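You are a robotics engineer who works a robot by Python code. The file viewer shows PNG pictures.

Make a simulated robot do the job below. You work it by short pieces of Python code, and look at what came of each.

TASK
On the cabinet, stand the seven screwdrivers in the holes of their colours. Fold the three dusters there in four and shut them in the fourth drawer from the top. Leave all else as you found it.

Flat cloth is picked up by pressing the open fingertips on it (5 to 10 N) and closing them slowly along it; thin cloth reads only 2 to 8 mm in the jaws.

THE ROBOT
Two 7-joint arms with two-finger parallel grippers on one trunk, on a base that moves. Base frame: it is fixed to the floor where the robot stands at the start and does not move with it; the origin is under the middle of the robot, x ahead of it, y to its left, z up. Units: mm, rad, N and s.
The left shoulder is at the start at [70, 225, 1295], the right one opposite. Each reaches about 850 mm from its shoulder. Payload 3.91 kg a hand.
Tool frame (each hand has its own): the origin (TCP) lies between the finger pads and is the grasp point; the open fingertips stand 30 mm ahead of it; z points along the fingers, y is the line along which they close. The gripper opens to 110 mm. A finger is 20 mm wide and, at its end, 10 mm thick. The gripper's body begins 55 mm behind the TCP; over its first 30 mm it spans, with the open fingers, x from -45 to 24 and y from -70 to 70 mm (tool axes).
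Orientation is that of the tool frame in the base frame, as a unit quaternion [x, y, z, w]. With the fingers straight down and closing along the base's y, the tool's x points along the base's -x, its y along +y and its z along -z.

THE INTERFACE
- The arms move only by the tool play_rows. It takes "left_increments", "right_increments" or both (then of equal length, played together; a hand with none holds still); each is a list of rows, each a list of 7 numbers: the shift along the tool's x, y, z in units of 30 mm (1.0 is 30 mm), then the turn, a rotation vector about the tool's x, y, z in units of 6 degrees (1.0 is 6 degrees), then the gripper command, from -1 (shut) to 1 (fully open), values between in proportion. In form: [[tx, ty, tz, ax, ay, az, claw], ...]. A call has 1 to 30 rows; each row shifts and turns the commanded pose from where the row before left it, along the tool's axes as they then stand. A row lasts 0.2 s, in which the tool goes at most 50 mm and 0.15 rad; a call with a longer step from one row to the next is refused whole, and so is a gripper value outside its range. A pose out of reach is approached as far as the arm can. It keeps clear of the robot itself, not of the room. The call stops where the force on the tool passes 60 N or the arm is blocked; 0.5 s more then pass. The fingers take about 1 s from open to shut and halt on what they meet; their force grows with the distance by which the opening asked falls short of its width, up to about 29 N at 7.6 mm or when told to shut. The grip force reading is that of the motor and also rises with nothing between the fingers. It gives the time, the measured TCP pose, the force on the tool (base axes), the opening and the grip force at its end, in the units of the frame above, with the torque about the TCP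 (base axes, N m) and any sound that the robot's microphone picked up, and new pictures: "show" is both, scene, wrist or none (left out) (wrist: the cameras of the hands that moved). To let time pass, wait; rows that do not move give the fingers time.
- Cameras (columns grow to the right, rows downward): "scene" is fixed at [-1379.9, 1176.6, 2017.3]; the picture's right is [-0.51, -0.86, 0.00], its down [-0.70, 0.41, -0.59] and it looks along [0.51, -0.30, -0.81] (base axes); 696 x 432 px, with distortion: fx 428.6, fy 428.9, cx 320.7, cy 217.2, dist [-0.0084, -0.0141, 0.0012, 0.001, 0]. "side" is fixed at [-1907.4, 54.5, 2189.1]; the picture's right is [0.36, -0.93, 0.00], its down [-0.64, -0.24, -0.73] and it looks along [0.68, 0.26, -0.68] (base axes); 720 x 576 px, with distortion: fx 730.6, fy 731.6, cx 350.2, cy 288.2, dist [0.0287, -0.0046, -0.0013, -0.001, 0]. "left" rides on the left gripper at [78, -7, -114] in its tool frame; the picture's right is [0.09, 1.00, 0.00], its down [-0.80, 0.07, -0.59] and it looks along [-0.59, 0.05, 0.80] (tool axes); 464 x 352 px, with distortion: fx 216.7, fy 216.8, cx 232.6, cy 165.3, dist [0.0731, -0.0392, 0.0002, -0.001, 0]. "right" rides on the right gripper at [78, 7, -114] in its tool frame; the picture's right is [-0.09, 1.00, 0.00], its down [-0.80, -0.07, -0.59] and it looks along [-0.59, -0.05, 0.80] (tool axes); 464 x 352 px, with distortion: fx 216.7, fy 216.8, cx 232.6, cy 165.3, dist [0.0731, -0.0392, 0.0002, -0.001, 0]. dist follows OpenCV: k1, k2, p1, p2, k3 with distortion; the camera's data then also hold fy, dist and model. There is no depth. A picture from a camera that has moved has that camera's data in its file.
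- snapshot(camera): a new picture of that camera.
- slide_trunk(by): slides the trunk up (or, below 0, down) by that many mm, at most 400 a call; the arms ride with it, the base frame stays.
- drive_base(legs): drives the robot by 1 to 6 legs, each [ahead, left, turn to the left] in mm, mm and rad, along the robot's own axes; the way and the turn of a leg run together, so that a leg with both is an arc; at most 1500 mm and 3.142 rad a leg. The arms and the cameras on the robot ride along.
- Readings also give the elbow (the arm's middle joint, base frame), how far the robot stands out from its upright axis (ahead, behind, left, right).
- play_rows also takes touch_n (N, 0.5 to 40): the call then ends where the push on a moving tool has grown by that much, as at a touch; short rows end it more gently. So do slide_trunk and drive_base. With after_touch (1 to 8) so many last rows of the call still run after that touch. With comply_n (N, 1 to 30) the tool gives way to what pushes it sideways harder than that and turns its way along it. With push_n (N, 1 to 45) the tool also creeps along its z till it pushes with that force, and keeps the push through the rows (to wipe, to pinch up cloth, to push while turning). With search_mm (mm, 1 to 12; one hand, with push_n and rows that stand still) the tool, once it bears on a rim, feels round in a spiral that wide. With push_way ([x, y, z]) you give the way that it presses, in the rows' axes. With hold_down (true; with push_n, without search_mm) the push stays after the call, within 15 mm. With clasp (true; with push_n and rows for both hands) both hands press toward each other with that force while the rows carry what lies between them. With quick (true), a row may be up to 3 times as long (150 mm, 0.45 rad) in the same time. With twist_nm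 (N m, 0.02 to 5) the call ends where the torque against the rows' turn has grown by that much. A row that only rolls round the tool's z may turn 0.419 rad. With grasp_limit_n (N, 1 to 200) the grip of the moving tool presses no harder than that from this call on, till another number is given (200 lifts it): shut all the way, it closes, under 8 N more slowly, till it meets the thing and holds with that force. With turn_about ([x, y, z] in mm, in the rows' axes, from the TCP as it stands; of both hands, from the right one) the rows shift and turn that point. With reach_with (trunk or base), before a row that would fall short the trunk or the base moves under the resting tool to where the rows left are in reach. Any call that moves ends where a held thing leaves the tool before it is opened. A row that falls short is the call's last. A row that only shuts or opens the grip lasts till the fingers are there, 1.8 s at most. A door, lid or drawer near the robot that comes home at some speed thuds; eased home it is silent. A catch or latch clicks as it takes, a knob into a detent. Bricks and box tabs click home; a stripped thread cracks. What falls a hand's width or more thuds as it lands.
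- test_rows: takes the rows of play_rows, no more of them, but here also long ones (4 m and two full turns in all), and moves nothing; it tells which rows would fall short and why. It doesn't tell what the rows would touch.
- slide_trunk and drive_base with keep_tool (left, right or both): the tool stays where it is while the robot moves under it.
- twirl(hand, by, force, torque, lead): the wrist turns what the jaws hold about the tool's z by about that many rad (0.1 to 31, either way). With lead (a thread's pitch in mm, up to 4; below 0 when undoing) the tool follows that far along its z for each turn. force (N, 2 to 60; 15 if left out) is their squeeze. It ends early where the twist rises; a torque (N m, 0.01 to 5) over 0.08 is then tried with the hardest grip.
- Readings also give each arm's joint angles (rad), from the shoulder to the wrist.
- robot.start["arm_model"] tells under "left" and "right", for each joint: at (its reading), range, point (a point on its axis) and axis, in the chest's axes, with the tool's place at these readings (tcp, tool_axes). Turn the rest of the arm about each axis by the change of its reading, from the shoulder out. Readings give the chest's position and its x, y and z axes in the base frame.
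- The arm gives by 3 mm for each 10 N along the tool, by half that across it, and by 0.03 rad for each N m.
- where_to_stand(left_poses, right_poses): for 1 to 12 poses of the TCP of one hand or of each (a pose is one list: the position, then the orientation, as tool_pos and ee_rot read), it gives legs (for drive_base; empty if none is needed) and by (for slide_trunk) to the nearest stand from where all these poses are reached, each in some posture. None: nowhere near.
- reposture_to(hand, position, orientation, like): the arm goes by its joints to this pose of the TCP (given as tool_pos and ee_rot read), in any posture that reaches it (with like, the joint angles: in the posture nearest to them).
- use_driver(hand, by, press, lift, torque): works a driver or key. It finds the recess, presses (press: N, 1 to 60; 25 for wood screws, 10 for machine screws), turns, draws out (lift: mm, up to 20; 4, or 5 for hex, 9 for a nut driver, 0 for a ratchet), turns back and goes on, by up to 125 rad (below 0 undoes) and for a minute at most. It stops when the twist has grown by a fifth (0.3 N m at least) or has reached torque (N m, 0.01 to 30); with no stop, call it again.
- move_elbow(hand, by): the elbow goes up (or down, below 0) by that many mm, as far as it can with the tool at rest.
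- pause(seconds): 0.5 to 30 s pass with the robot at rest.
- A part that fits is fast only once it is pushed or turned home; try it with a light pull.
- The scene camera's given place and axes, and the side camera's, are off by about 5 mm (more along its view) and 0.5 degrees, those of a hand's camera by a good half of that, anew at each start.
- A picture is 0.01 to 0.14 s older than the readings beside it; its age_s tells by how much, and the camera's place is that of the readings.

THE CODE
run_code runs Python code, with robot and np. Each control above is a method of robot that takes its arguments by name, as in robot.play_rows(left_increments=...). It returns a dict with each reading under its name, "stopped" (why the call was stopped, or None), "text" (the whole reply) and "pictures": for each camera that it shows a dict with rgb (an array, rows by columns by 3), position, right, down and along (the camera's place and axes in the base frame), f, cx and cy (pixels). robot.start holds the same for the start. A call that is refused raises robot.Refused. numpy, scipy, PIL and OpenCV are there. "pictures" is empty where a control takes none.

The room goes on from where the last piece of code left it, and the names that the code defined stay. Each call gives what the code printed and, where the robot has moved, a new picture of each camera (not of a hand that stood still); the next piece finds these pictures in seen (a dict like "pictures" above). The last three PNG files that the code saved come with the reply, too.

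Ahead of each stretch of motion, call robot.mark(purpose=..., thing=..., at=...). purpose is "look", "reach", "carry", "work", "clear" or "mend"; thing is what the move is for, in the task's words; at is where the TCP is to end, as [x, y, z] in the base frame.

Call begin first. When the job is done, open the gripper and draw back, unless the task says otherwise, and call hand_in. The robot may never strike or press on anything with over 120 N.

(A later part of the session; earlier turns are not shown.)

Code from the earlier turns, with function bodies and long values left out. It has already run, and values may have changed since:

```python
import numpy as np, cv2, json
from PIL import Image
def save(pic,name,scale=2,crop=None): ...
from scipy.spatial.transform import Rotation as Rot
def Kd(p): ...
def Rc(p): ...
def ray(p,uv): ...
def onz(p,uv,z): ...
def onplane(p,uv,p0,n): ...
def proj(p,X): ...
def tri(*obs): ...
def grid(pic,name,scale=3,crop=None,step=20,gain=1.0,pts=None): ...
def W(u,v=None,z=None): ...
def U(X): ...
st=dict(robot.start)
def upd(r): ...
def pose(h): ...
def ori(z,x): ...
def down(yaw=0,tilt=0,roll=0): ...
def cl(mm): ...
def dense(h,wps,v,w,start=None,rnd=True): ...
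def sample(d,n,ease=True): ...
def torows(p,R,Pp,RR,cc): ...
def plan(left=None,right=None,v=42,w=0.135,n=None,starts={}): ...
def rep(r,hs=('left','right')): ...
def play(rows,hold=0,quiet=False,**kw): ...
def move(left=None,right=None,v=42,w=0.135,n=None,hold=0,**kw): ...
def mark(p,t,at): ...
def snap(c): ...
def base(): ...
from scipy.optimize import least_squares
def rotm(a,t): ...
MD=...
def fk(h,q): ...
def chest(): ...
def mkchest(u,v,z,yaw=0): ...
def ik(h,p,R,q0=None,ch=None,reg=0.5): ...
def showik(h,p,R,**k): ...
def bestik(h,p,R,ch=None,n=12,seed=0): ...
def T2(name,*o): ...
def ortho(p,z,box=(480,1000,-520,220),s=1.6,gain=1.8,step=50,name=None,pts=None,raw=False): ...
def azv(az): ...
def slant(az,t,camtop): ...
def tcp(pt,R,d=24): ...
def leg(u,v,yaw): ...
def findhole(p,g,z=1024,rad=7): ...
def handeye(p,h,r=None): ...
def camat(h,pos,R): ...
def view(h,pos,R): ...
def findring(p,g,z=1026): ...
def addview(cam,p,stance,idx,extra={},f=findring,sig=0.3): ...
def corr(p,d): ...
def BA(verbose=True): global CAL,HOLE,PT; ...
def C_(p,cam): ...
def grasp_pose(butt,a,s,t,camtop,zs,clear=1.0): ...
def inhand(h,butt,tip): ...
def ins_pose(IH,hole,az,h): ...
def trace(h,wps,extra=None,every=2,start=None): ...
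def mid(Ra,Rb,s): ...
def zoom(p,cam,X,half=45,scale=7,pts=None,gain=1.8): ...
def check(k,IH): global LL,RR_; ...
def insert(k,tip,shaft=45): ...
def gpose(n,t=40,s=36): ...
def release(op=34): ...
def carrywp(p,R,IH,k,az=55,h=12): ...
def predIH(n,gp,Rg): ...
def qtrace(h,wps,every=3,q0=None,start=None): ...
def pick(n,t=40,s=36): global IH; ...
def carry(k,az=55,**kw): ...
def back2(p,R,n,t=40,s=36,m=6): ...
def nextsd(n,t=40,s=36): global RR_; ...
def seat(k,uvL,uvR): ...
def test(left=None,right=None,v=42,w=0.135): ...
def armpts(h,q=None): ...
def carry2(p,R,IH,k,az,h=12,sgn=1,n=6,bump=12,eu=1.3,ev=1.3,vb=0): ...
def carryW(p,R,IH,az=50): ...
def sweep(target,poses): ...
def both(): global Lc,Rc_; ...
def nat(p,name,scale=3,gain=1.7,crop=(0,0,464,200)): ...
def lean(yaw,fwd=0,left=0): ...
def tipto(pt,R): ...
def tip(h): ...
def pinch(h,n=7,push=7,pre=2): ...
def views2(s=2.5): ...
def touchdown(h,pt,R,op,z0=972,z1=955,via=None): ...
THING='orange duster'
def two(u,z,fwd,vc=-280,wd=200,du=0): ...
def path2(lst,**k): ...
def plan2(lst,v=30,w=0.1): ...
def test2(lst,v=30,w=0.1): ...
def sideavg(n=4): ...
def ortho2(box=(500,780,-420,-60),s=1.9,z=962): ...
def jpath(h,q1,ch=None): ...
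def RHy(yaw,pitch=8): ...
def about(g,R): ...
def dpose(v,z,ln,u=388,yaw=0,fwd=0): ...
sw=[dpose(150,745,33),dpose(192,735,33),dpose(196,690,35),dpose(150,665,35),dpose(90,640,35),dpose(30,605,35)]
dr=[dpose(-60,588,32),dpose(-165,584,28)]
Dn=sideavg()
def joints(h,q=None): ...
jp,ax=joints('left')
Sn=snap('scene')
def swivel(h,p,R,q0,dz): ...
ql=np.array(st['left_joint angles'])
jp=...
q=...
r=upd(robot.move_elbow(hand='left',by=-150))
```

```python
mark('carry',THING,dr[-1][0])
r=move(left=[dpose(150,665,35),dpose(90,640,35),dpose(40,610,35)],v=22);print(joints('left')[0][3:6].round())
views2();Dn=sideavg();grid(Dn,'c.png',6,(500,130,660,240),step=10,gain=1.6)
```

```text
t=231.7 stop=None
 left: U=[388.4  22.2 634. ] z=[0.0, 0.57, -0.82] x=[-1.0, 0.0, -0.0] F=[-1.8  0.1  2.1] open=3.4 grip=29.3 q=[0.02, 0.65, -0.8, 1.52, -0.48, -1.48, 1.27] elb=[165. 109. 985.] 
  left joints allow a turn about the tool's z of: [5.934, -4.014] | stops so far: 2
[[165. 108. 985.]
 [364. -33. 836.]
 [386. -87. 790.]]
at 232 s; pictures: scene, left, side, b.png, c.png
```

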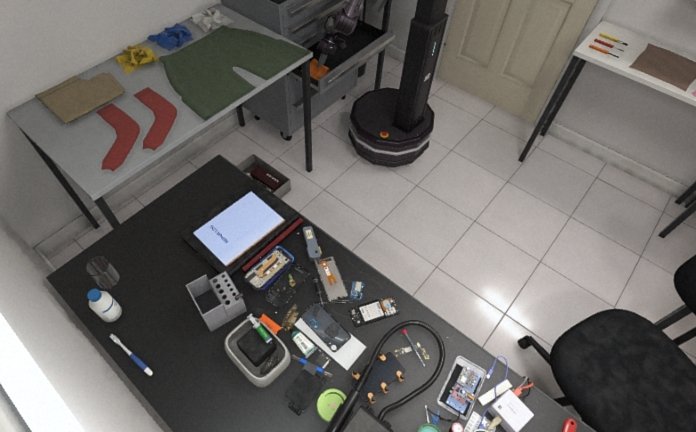

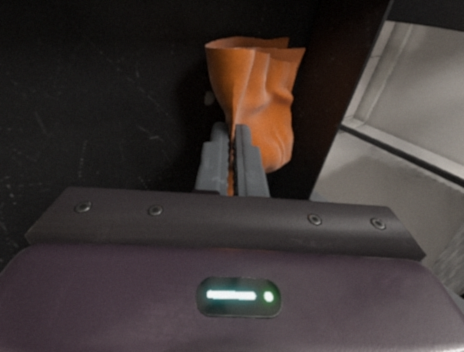

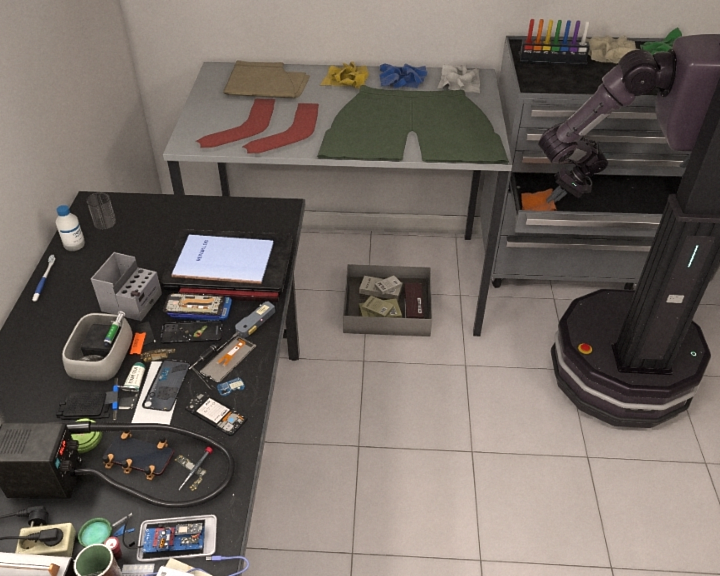

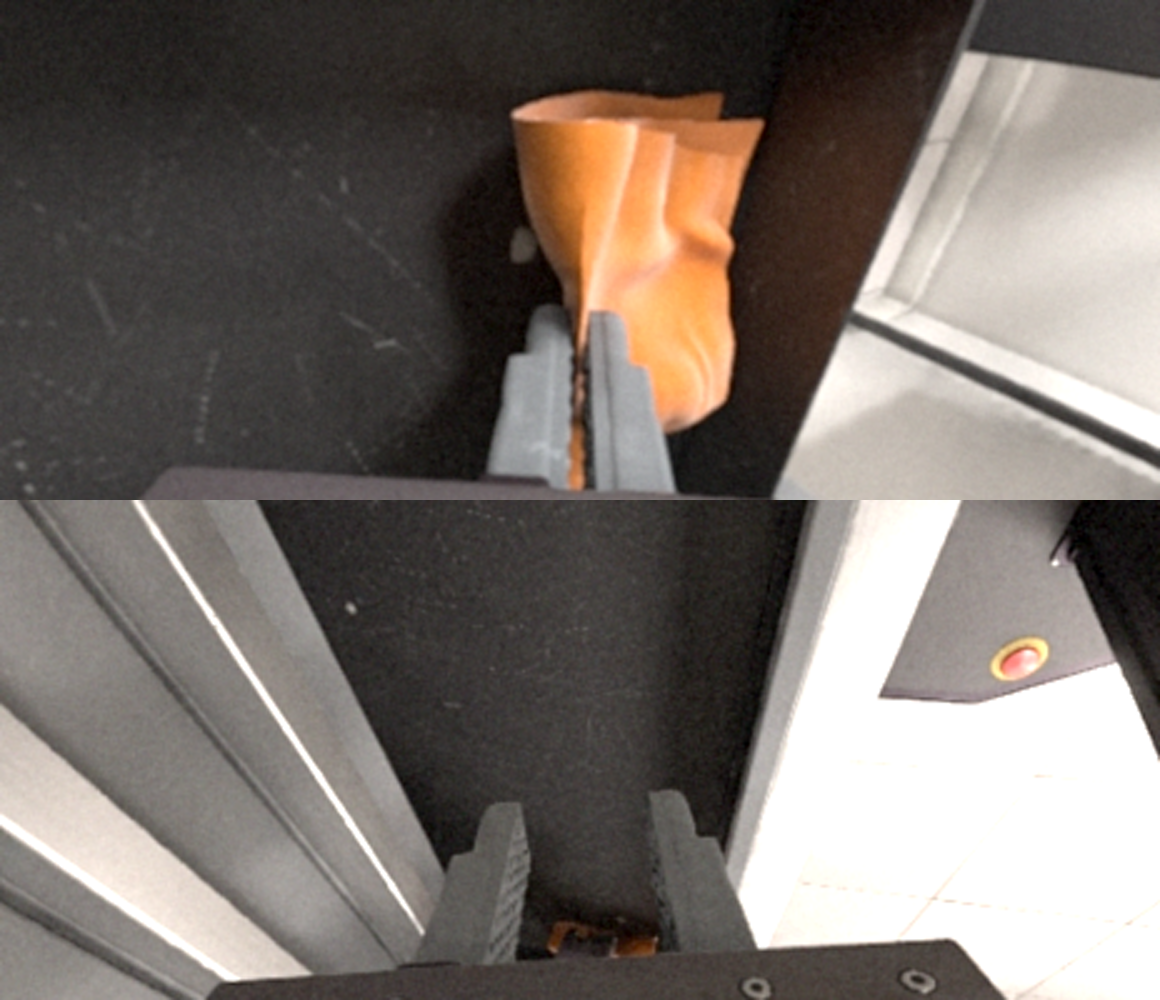

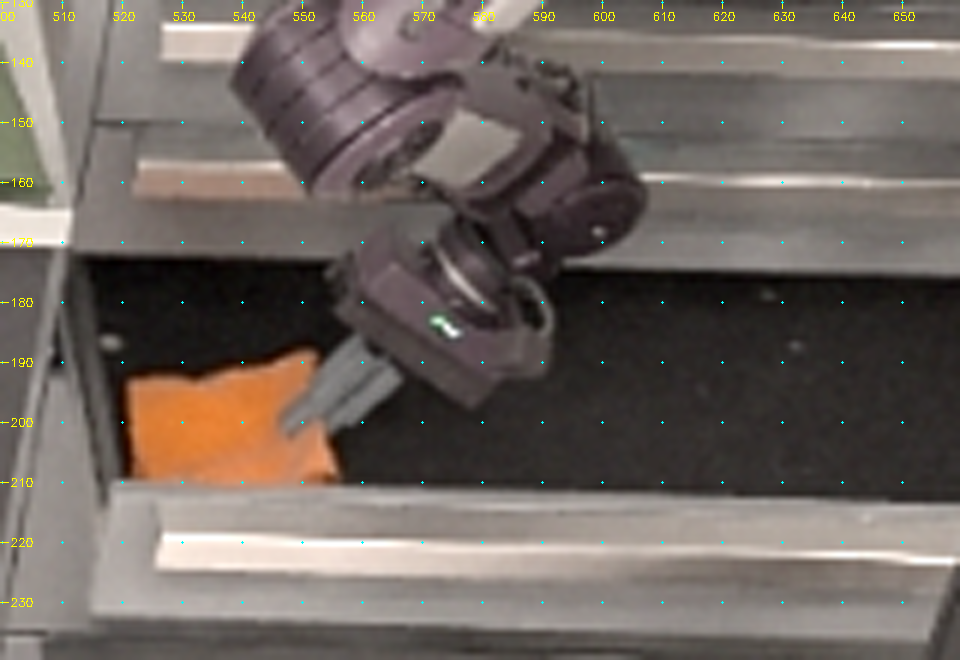

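```python
r=move(left=[dpose(-50,588,33),dpose(-160,583,30)],v=26);print(joints('left')[0][3:6].round());assert not r['stopped']
p,R=pose('left');mark('clear',THING,p+[0,0,130])
play({'left_increments':[[0,0,0,0,0,0,cl(18)]]},quiet=True)
Rv=lean(0,4,10)
r=move(left=[(p-R.apply([0,0,32]),R,cl(20)),(W(380,-150,740),Rv,cl(36))],v=28);print(joints('left')[0][3:6].round())
views2();ortho(Lc,575,(280,500,-260,20),4,step=20,name='a.png')
```

```text
t=234.7 stop=None
 left: U=[ 387.9 -174.   608.6] z=[-0.0, 0.5, -0.87] x=[-1.0, -0.0, 0.0] F=[-1.8 -0.3  2.8] open=3.4 grip=28.8 q=[0.18, 0.24, -1.05, 1.25, -0.32, -1.58, 1.31] elb=[210.  -8. 943.] 
  left joints allow a turn about the tool's z of: [6.109, -3.316] | stops so far: 2
[[ 210.   -9.  943.]
 [ 368. -206.  809.]
 [ 387. -269.  774.]]
t=237.3 stop=None
 left: U=[ 379.4 -149.5  740. ] z=[0.07, 0.17, -0.98] x=[-1.0, -0.0, -0.07] F=[-0.4 -0.3 -1. ] open=34.6 grip=0.0 q=[-0.28, 0.35, -0.48, 1.98, -0.49, -1.6, 1.06] elb=[ 84.  33. 954.] 
  left joints allow a turn about the tool's z of: [1.222, -3.142] | stops so far: 2
[[  84.   32.  954.]
 [ 327. -117.  933.]
 [ 364. -182.  927.]]
at 237 s; pictures: scene, left, side, b.png, a.png
```

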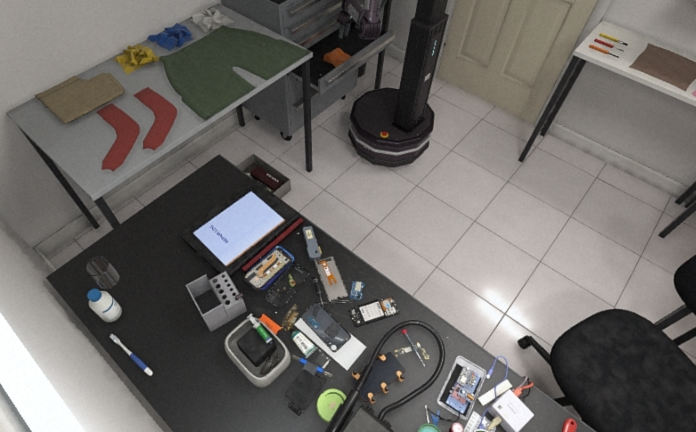

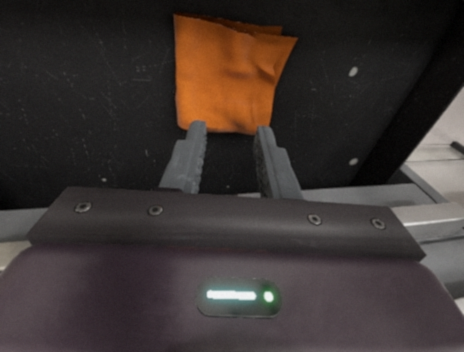

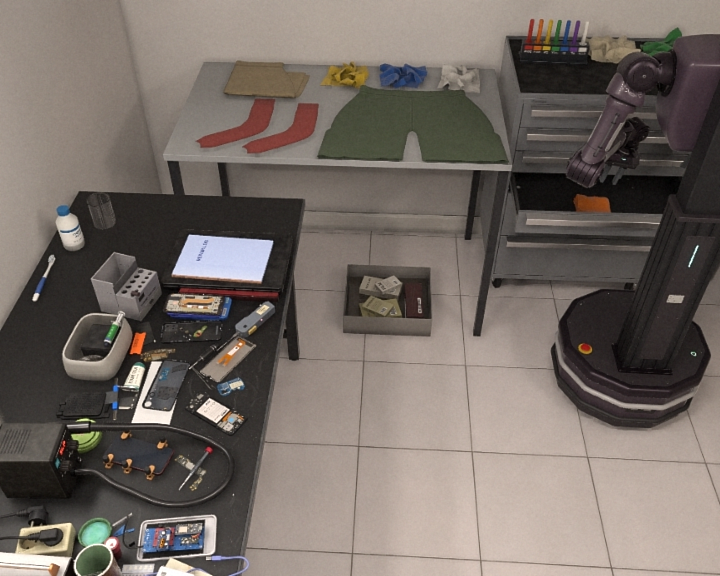

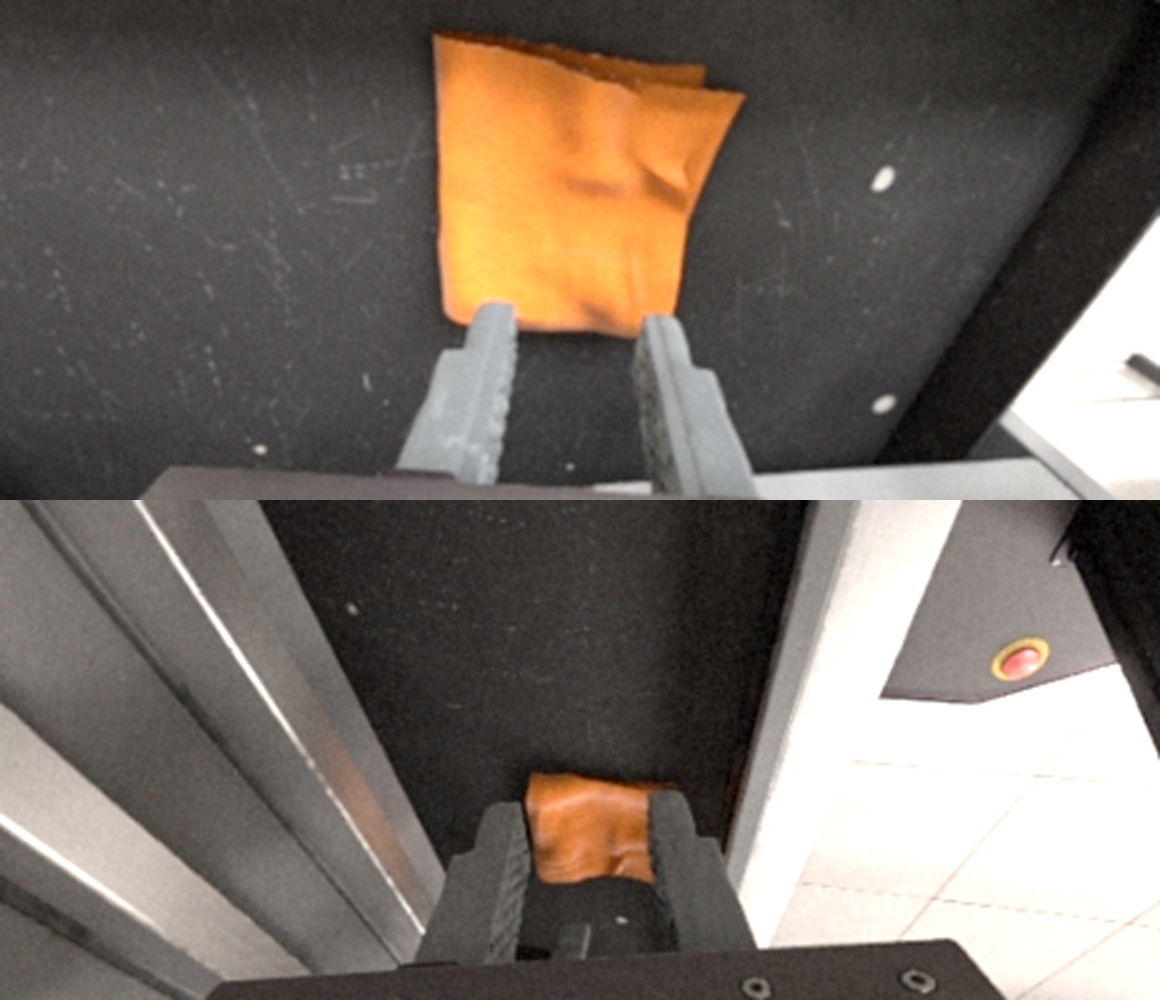

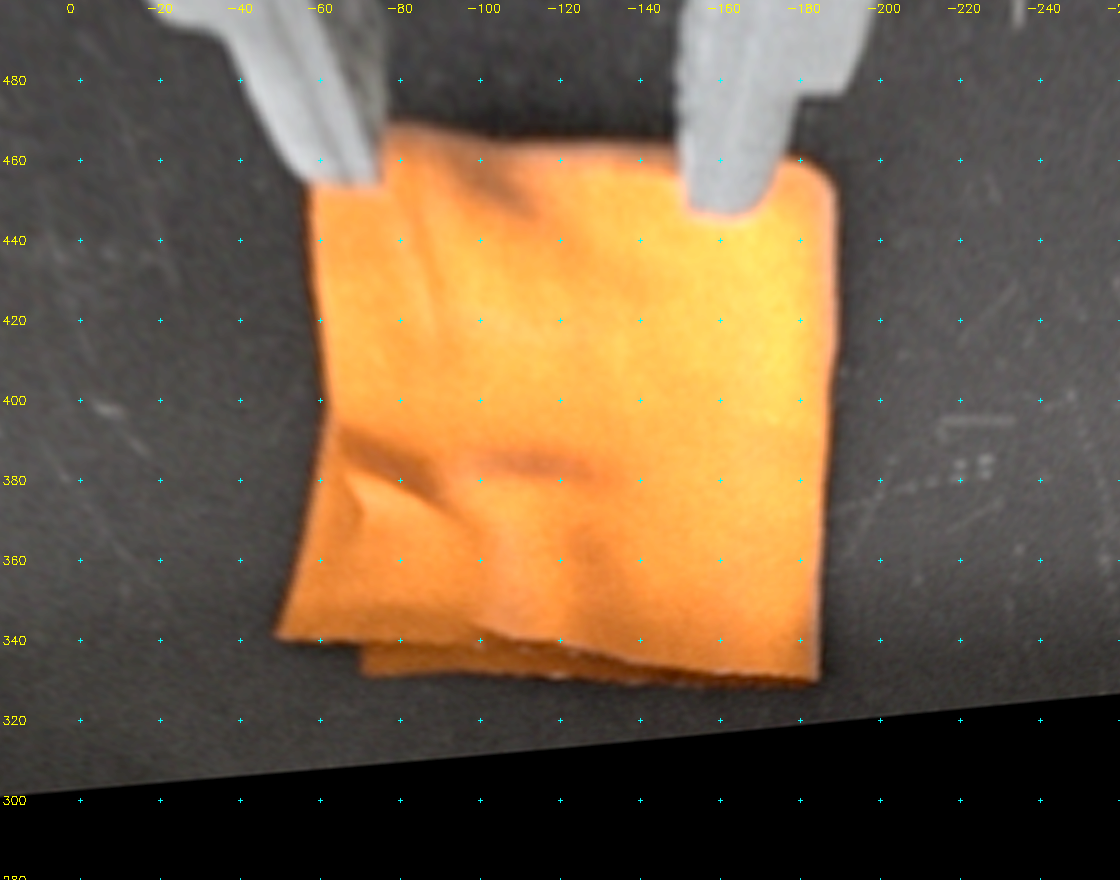

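```python
THING='beige duster';print(joints('right')[0][3:6].round())
mark('reach',THING,W(770,-255,1040))
r=upd(robot.slide_trunk(by=212));rep(r);print(U(st['chest position']))
RLb=lean(-90,5,-5);RRb=lean(90,0,8)
pl,Rl=pose('left');pr,Rr2=pose('right')
Lw=[(W(410,-130,1060),lean(-25,15,0),cl(36)),(tipto((545,-95,1050),RLb),RLb,cl(36))]
Rw_=[(W(430,-360,1075),lean(90,15,15),cl(36)),(tipto((655,-262,1045),RRb),RRb,cl(36))]
test(left=Lw,right=Rw_)
```

```text
[[ 172. -762. 1065.]
 [ 308. -515. 1021.]
 [ 294. -450.  986.]]
t=240.3 stop=None
 left: U=[ 380.1 -149.1  950.7] z=[0.07, 0.17, -0.98] x=[-1.0, -0.0, -0.07] F=[-0.7  0.5 -0.6] open=34.6 grip=0.0 q=[-0.28, 0.35, -0.48, 1.98, -0.5, -1.6, 1.07] elb=[  86.   33. 1166.]
 right: U=[ 337.3 -381.  1024. ] z=[0.22, 0.36, -0.91] x=[0.1, -0.93, -0.35] F=[ 0.3  0.1 -2.2] open=36.1 grip=0.1 q=[0.09, 1.03, -0.93, 2.33, -0.74, -0.81, 0.4] elb=[ 172. -762. 1278.] 
  stops so far: 2
[  79.1 -287.8 1444.5]
14 every row is in reach
at 240 s; pictures: scene, right, left, side
```

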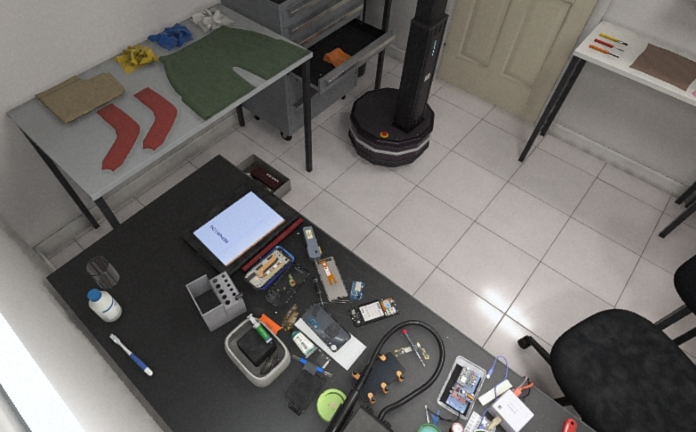

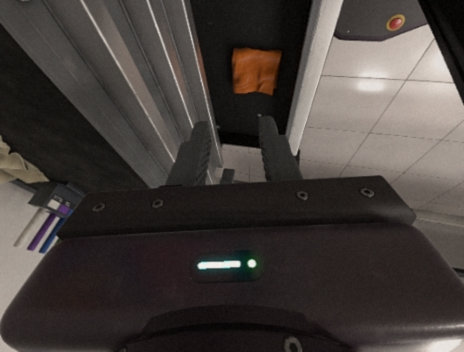

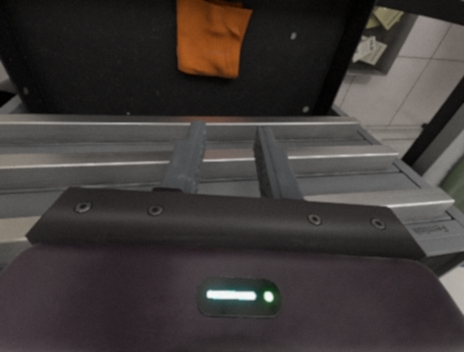

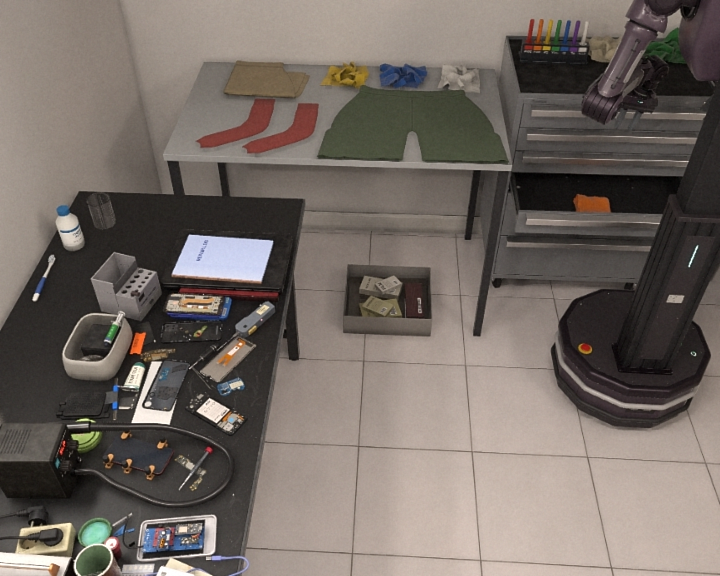

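```python
r=move(left=Lw,right=Rw_);assert not r['stopped']
r=upd(robot.drive_base(legs=[[108,0,0]]));rep(r);print(base())
views2();ortho2((640,960,-400,-40),1.9,965)
```

```text
t=245.1 stop=None
 left: U=[ 542.   -92.8 1081.1] z=[0.09, -0.09, -0.99] x=[0.0, 1.0, -0.09] F=[ 1.7  0.9 -0.3] open=34.6 grip=0.1 q=[0.06, -0.16, 0.09, 1.93, -0.2, -1.89, -1.47] elb=[ 184. -107. 1149.]
 right: U=[ 654.7 -265.3 1076.4] z=[0.0, 0.14, -0.99] x=[0.0, -0.99, -0.14] F=[1.2 1.2 0.1] open=36.1 grip=0.1 q=[1.38, 0.0, -1.61, 0.8, -1.31, -0.01, 0.79] elb=[ 441. -494. 1388.] 
  left joints allow a turn about the tool's z of: [0.0, -0.873] | right joints allow a turn about the tool's z of: [2.443, -4.538] | stops so far: 2
t=247.7 stop=None
 left: U=[ 652.   -93.2 1080.7] z=[0.09, -0.09, -0.99] x=[0.0, 1.0, -0.09] F=[ 0.9  0.7 -1.4] open=34.6 grip=0.0 q=[0.05, -0.11, 0.03, 1.93, -0.06, -1.89, -1.55] elb=[ 291.  -94. 1147.]
 right: U=[ 764.8 -266.4 1075.6] z=[-0.0, 0.14, -0.99] x=[-0.0, -0.99, -0.14] F=[-0.9  0.7  0. ] open=36.1 grip=0.0 q=[1.39, -0.0, -1.61, 0.79, -1.31, -0.01, 0.78] elb=[ 549. -492. 1388.] 
  stops so far: 2
(array([ 187. , -287.6]), np.float64(0.01684651538544741))
at 248 s; pictures: scene, right, left, side, b.png, a.png
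```

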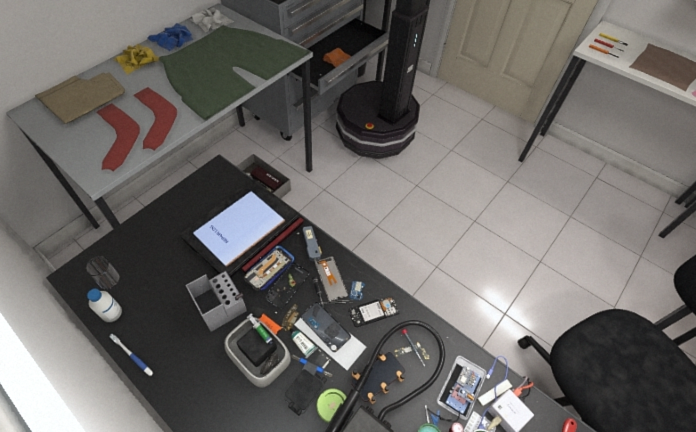

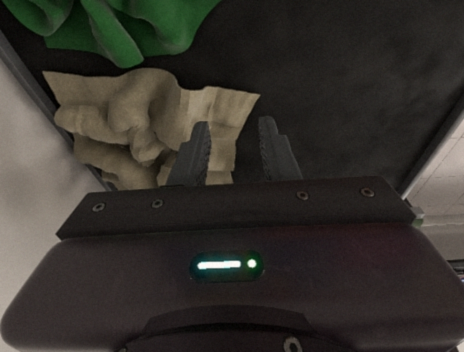

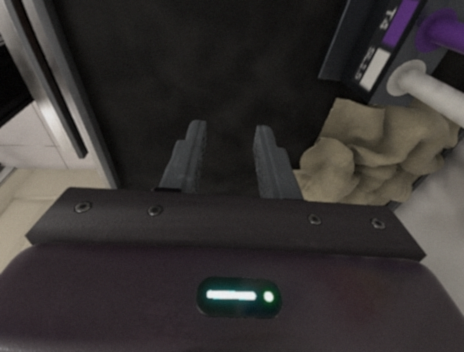

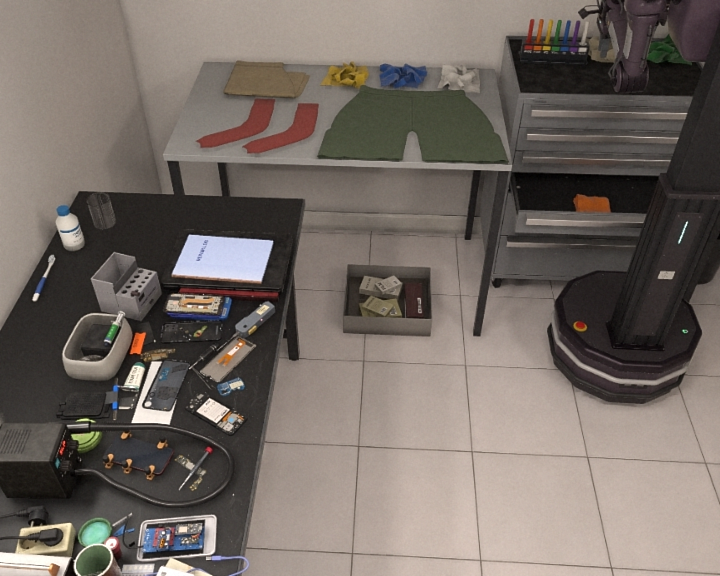

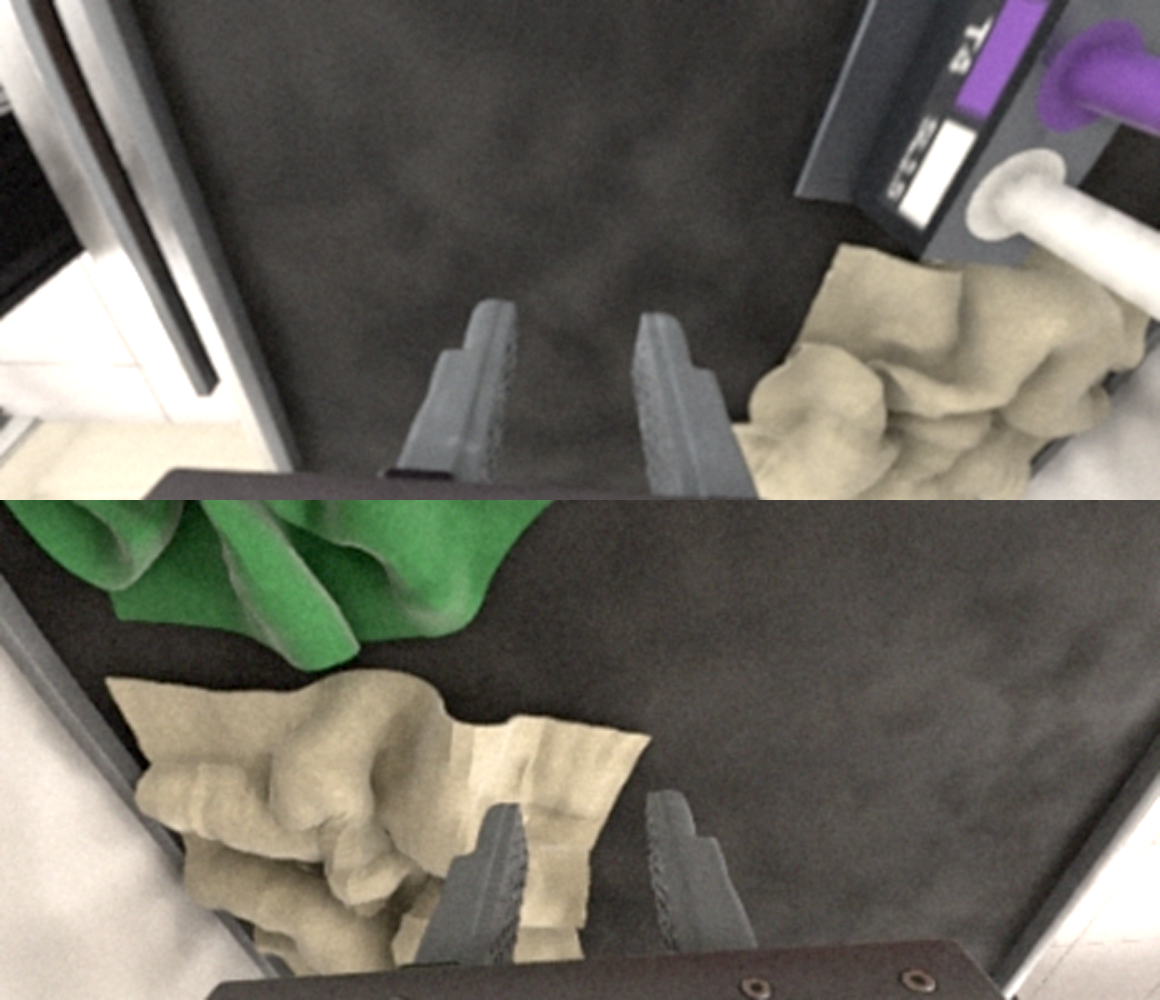

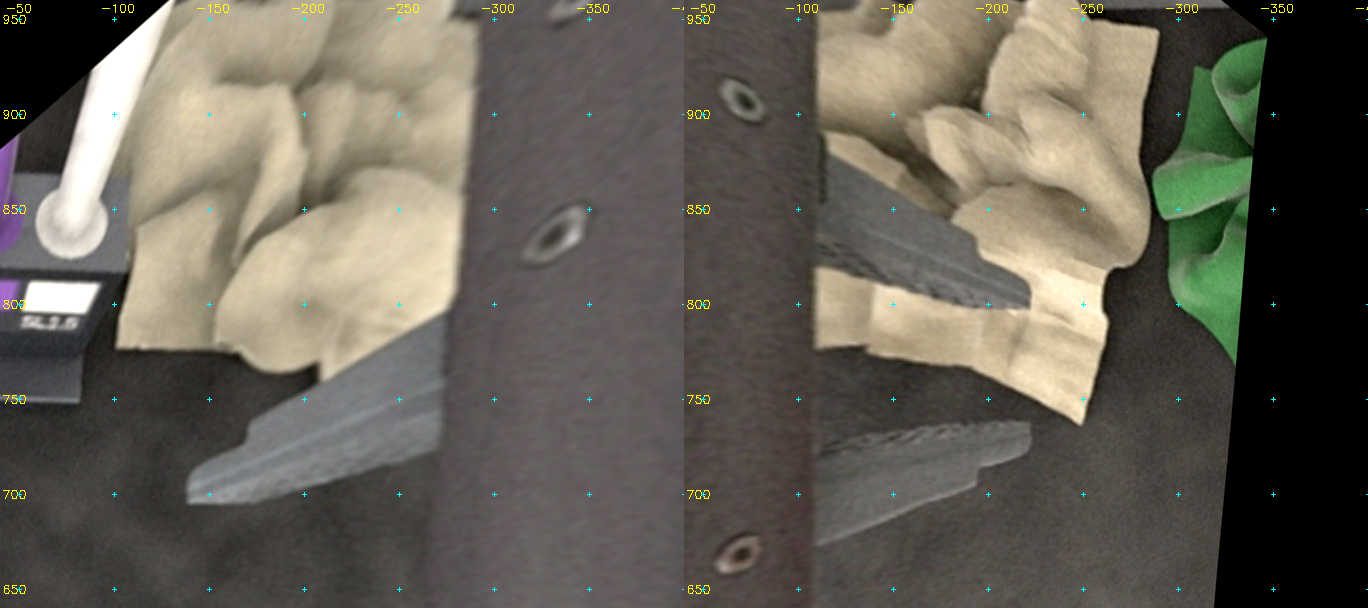

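```python
RRb=lean(77,0,0)*Rot.from_euler('y',np.radians(0))
RRb=Rot.from_euler('z',np.radians(-13))*lean(90,0,5)
r=test(right=[(tipto((770.5,-241.5,960),RRb),RRb)]);assert 'every' in r['text']
r=touchdown('right',(770.5,-241.5),RRb,32,z0=972,via=[(tipto((769,-244,1000),RRb),RRb,cl(32))])
if tip('right')[2]<966:
    mark('work',THING,pose('right')[0]);pinch('right',n=6)
views2()
```

```text
3 every row is in reach
touch [ 770.4 -241.7  962. ] True [-0.6, -0.2, 2.4]
t=261.2 stop=None
 right: U=[ 770.  -243.4  991.9] z=[0.02, 0.09, -1.0] x=[-0.23, -0.97, -0.09] F=[-1.  0.  7.] open=4.2 grip=2.9 q=[1.02, -0.23, -0.67, 0.34, -1.03, -0.96, 0.19] elb=[ 508. -434. 1305.] 
  right joints allow a turn about the tool's z of: [1.92, -3.142] | stops so far: 2
[ 770.5 -240.7  962. ]
at 261 s; pictures: scene, right, side, b.png
```

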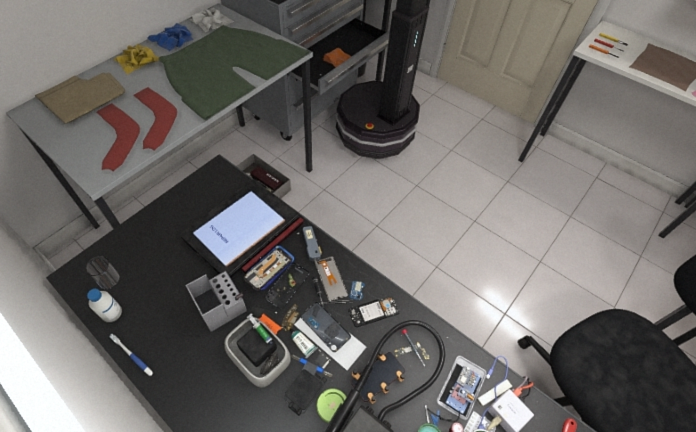

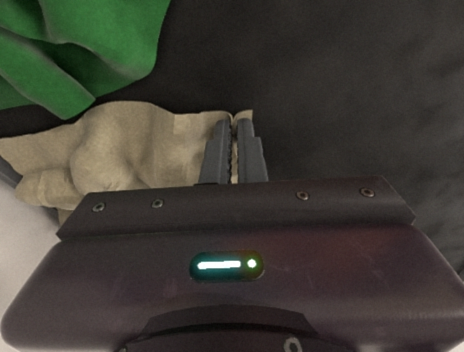

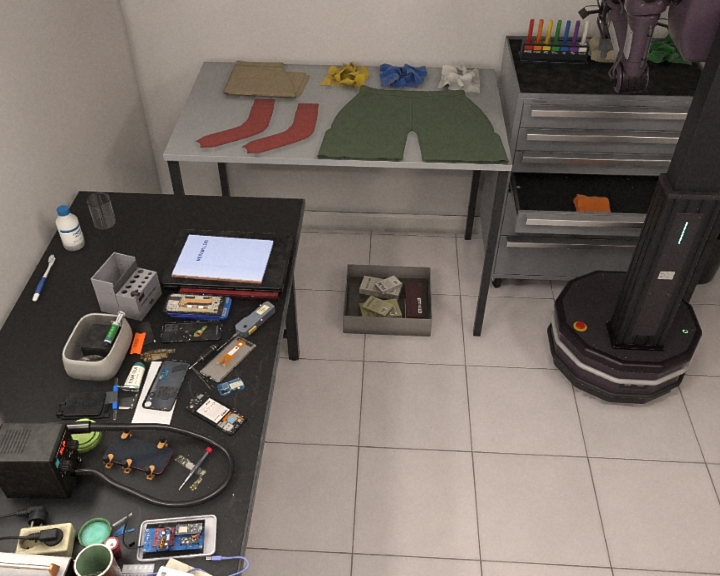

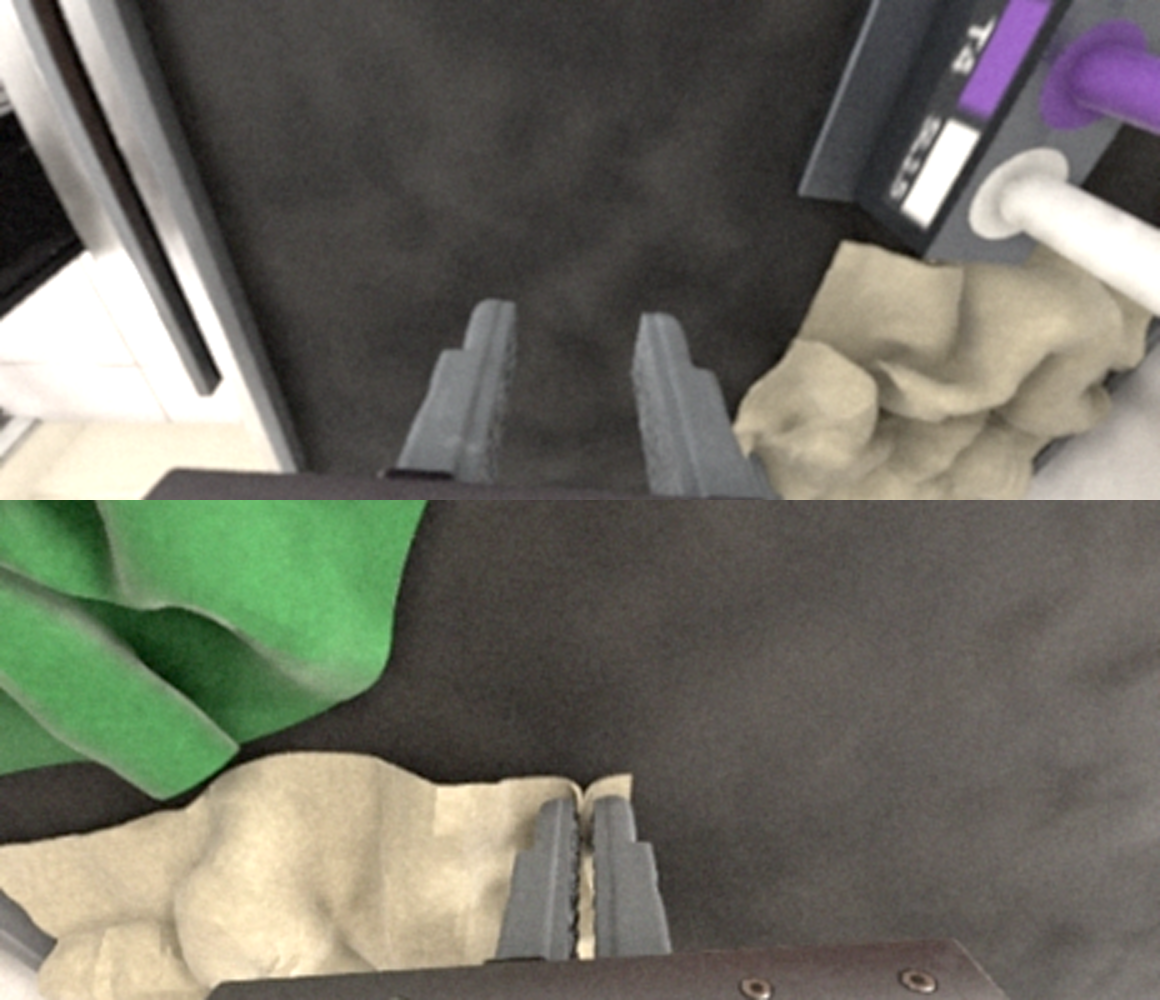

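```python
R1_=lean(90,0,5)
Rw_=[(tipto((770,-241,965),RRb),RRb,-1,1.5),(tipto((750,-241,977),RRb),RRb),(tipto((640,-250,977),R1_),R1_),(tipto((580,-345,977),R1_),R1_)]
r=test(right=Rw_,v=22);assert 'every' in r['text']
r=move(right=Rw_,v=22);views2();ortho2((520,900,-400,-40),1.9,965)
```

```text
15 every row is in reach
t=265.7 stop=None
 right: U=[ 580.  -349.8 1003.5] z=[-0.0, 0.08, -1.0] x=[0.0, -1.0, -0.08] F=[-0.5  1.4  1.5] open=2.3 grip=29.1 q=[1.08, 0.51, -1.56, 1.71, -1.31, -0.43, 1.12] elb=[ 493. -642. 1315.] 
  right joints allow a turn about the tool's z of: [1.92, -4.538] | stops so far: 2
at 266 s; pictures: scene, right, side, b.png, a.png
```

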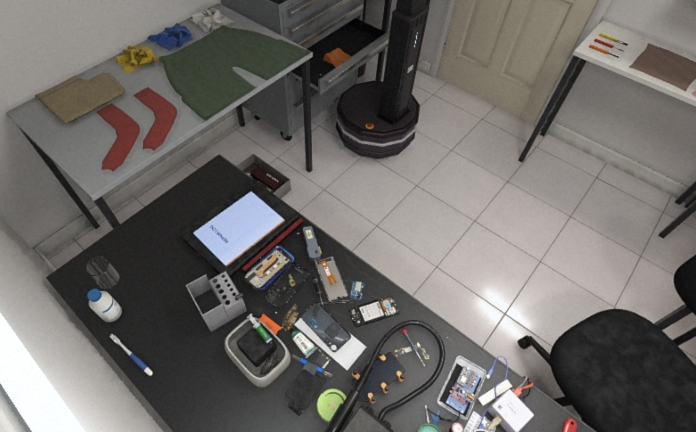

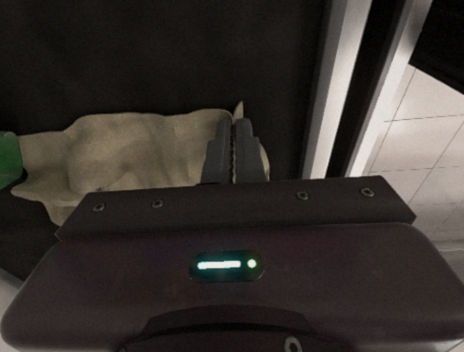

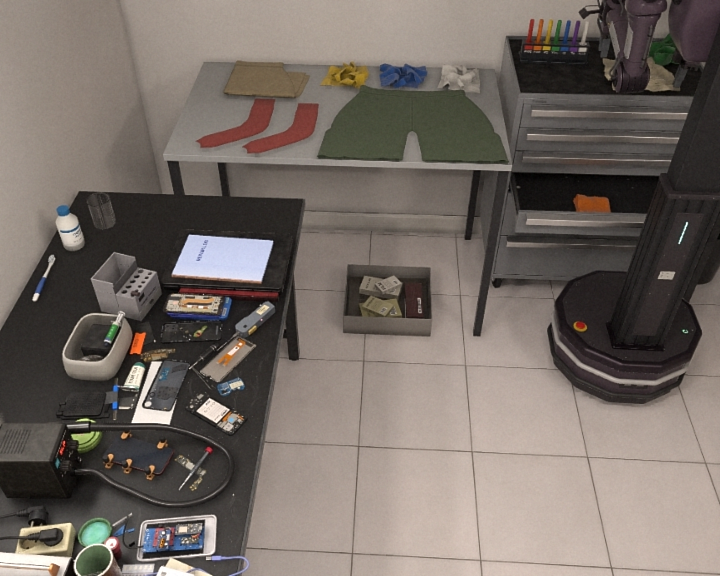

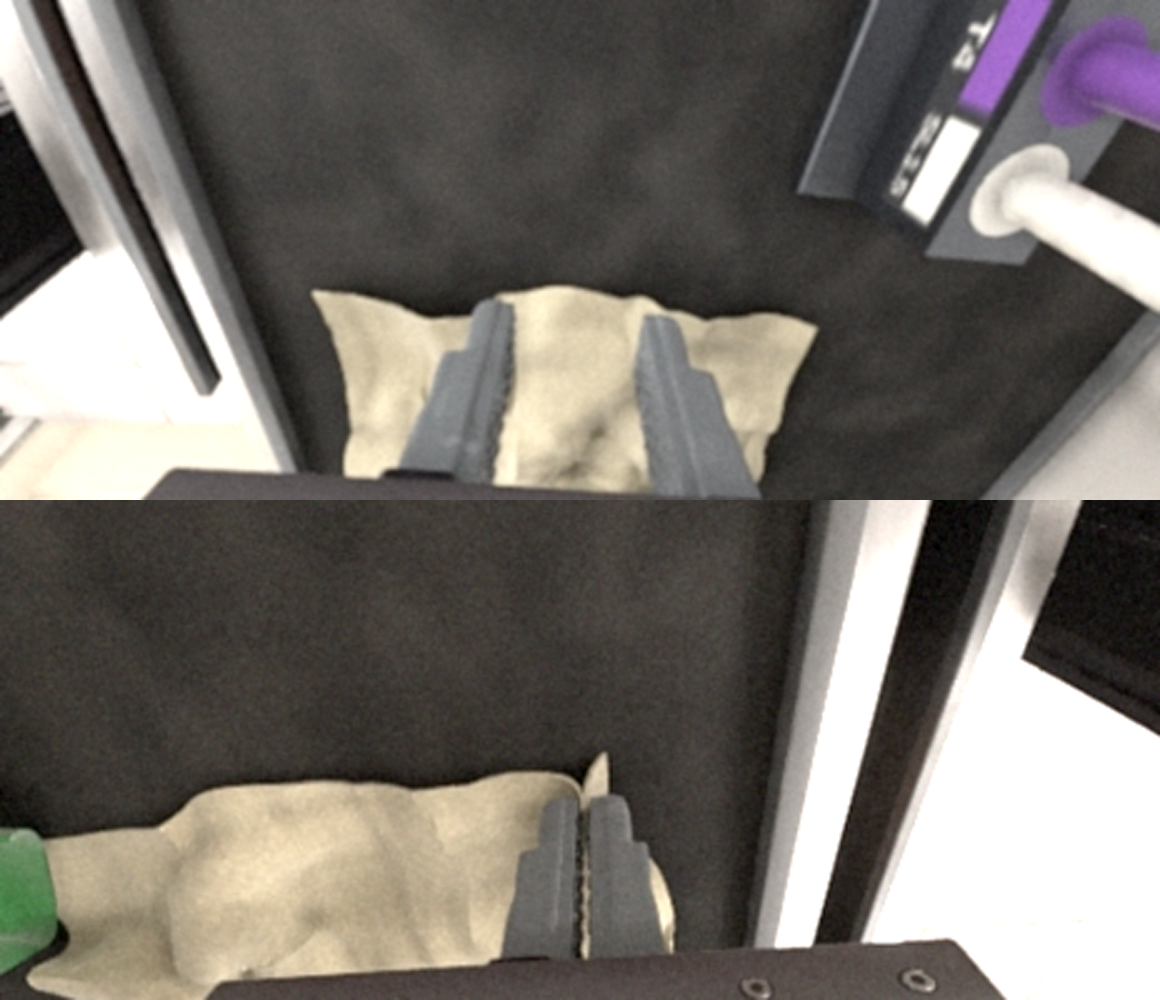

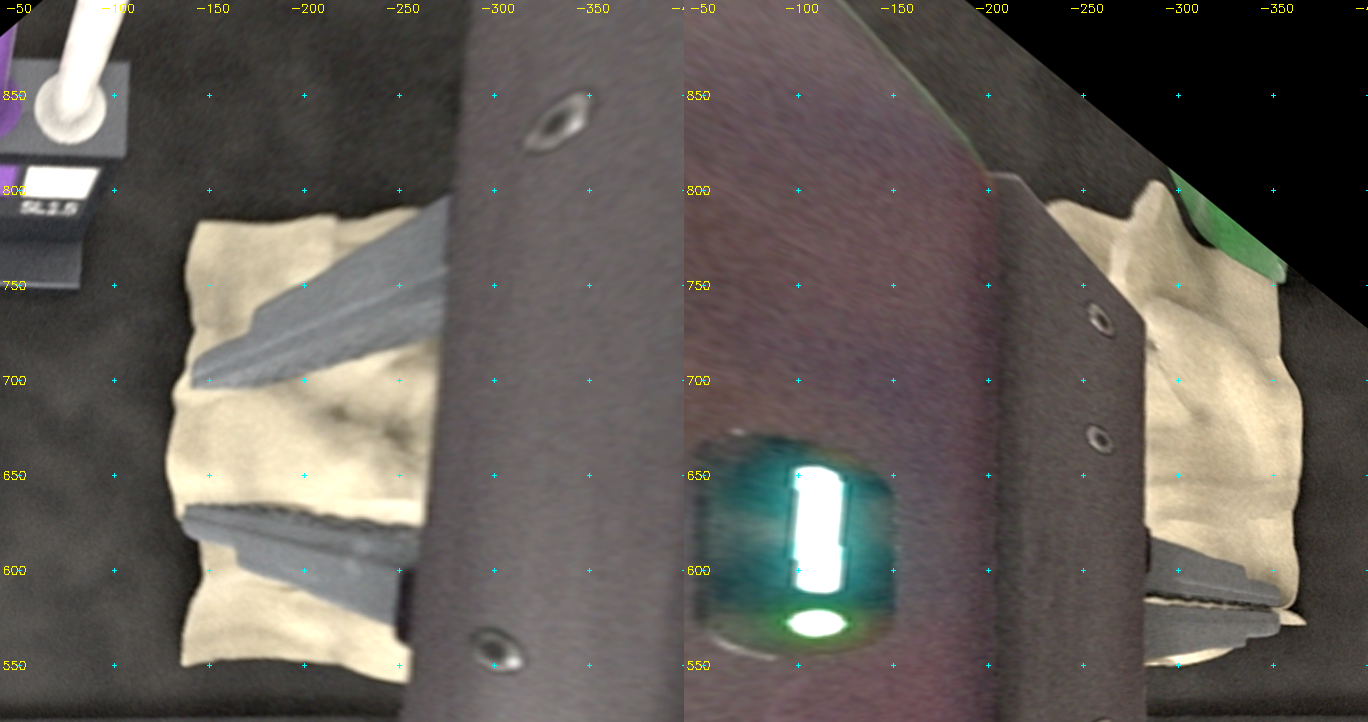

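```python
views2();ortho2(box=(500,900,-480,-60),s=1.5)
p=sideavg();print(base(),tip('left'),tip('right'),THING)
Image.fromarray(np.asarray(p['rgb'])).resize((1080,864)).save('c.png')
```

```text
(array([ 187. , -287.6]), np.float64(0.01684651538544741)) [ 653.6  -96.8 1051.4] [ 580.  -347.4  973.6] beige duster
at 266 s; pictures: b.png, a.png, c.png
```

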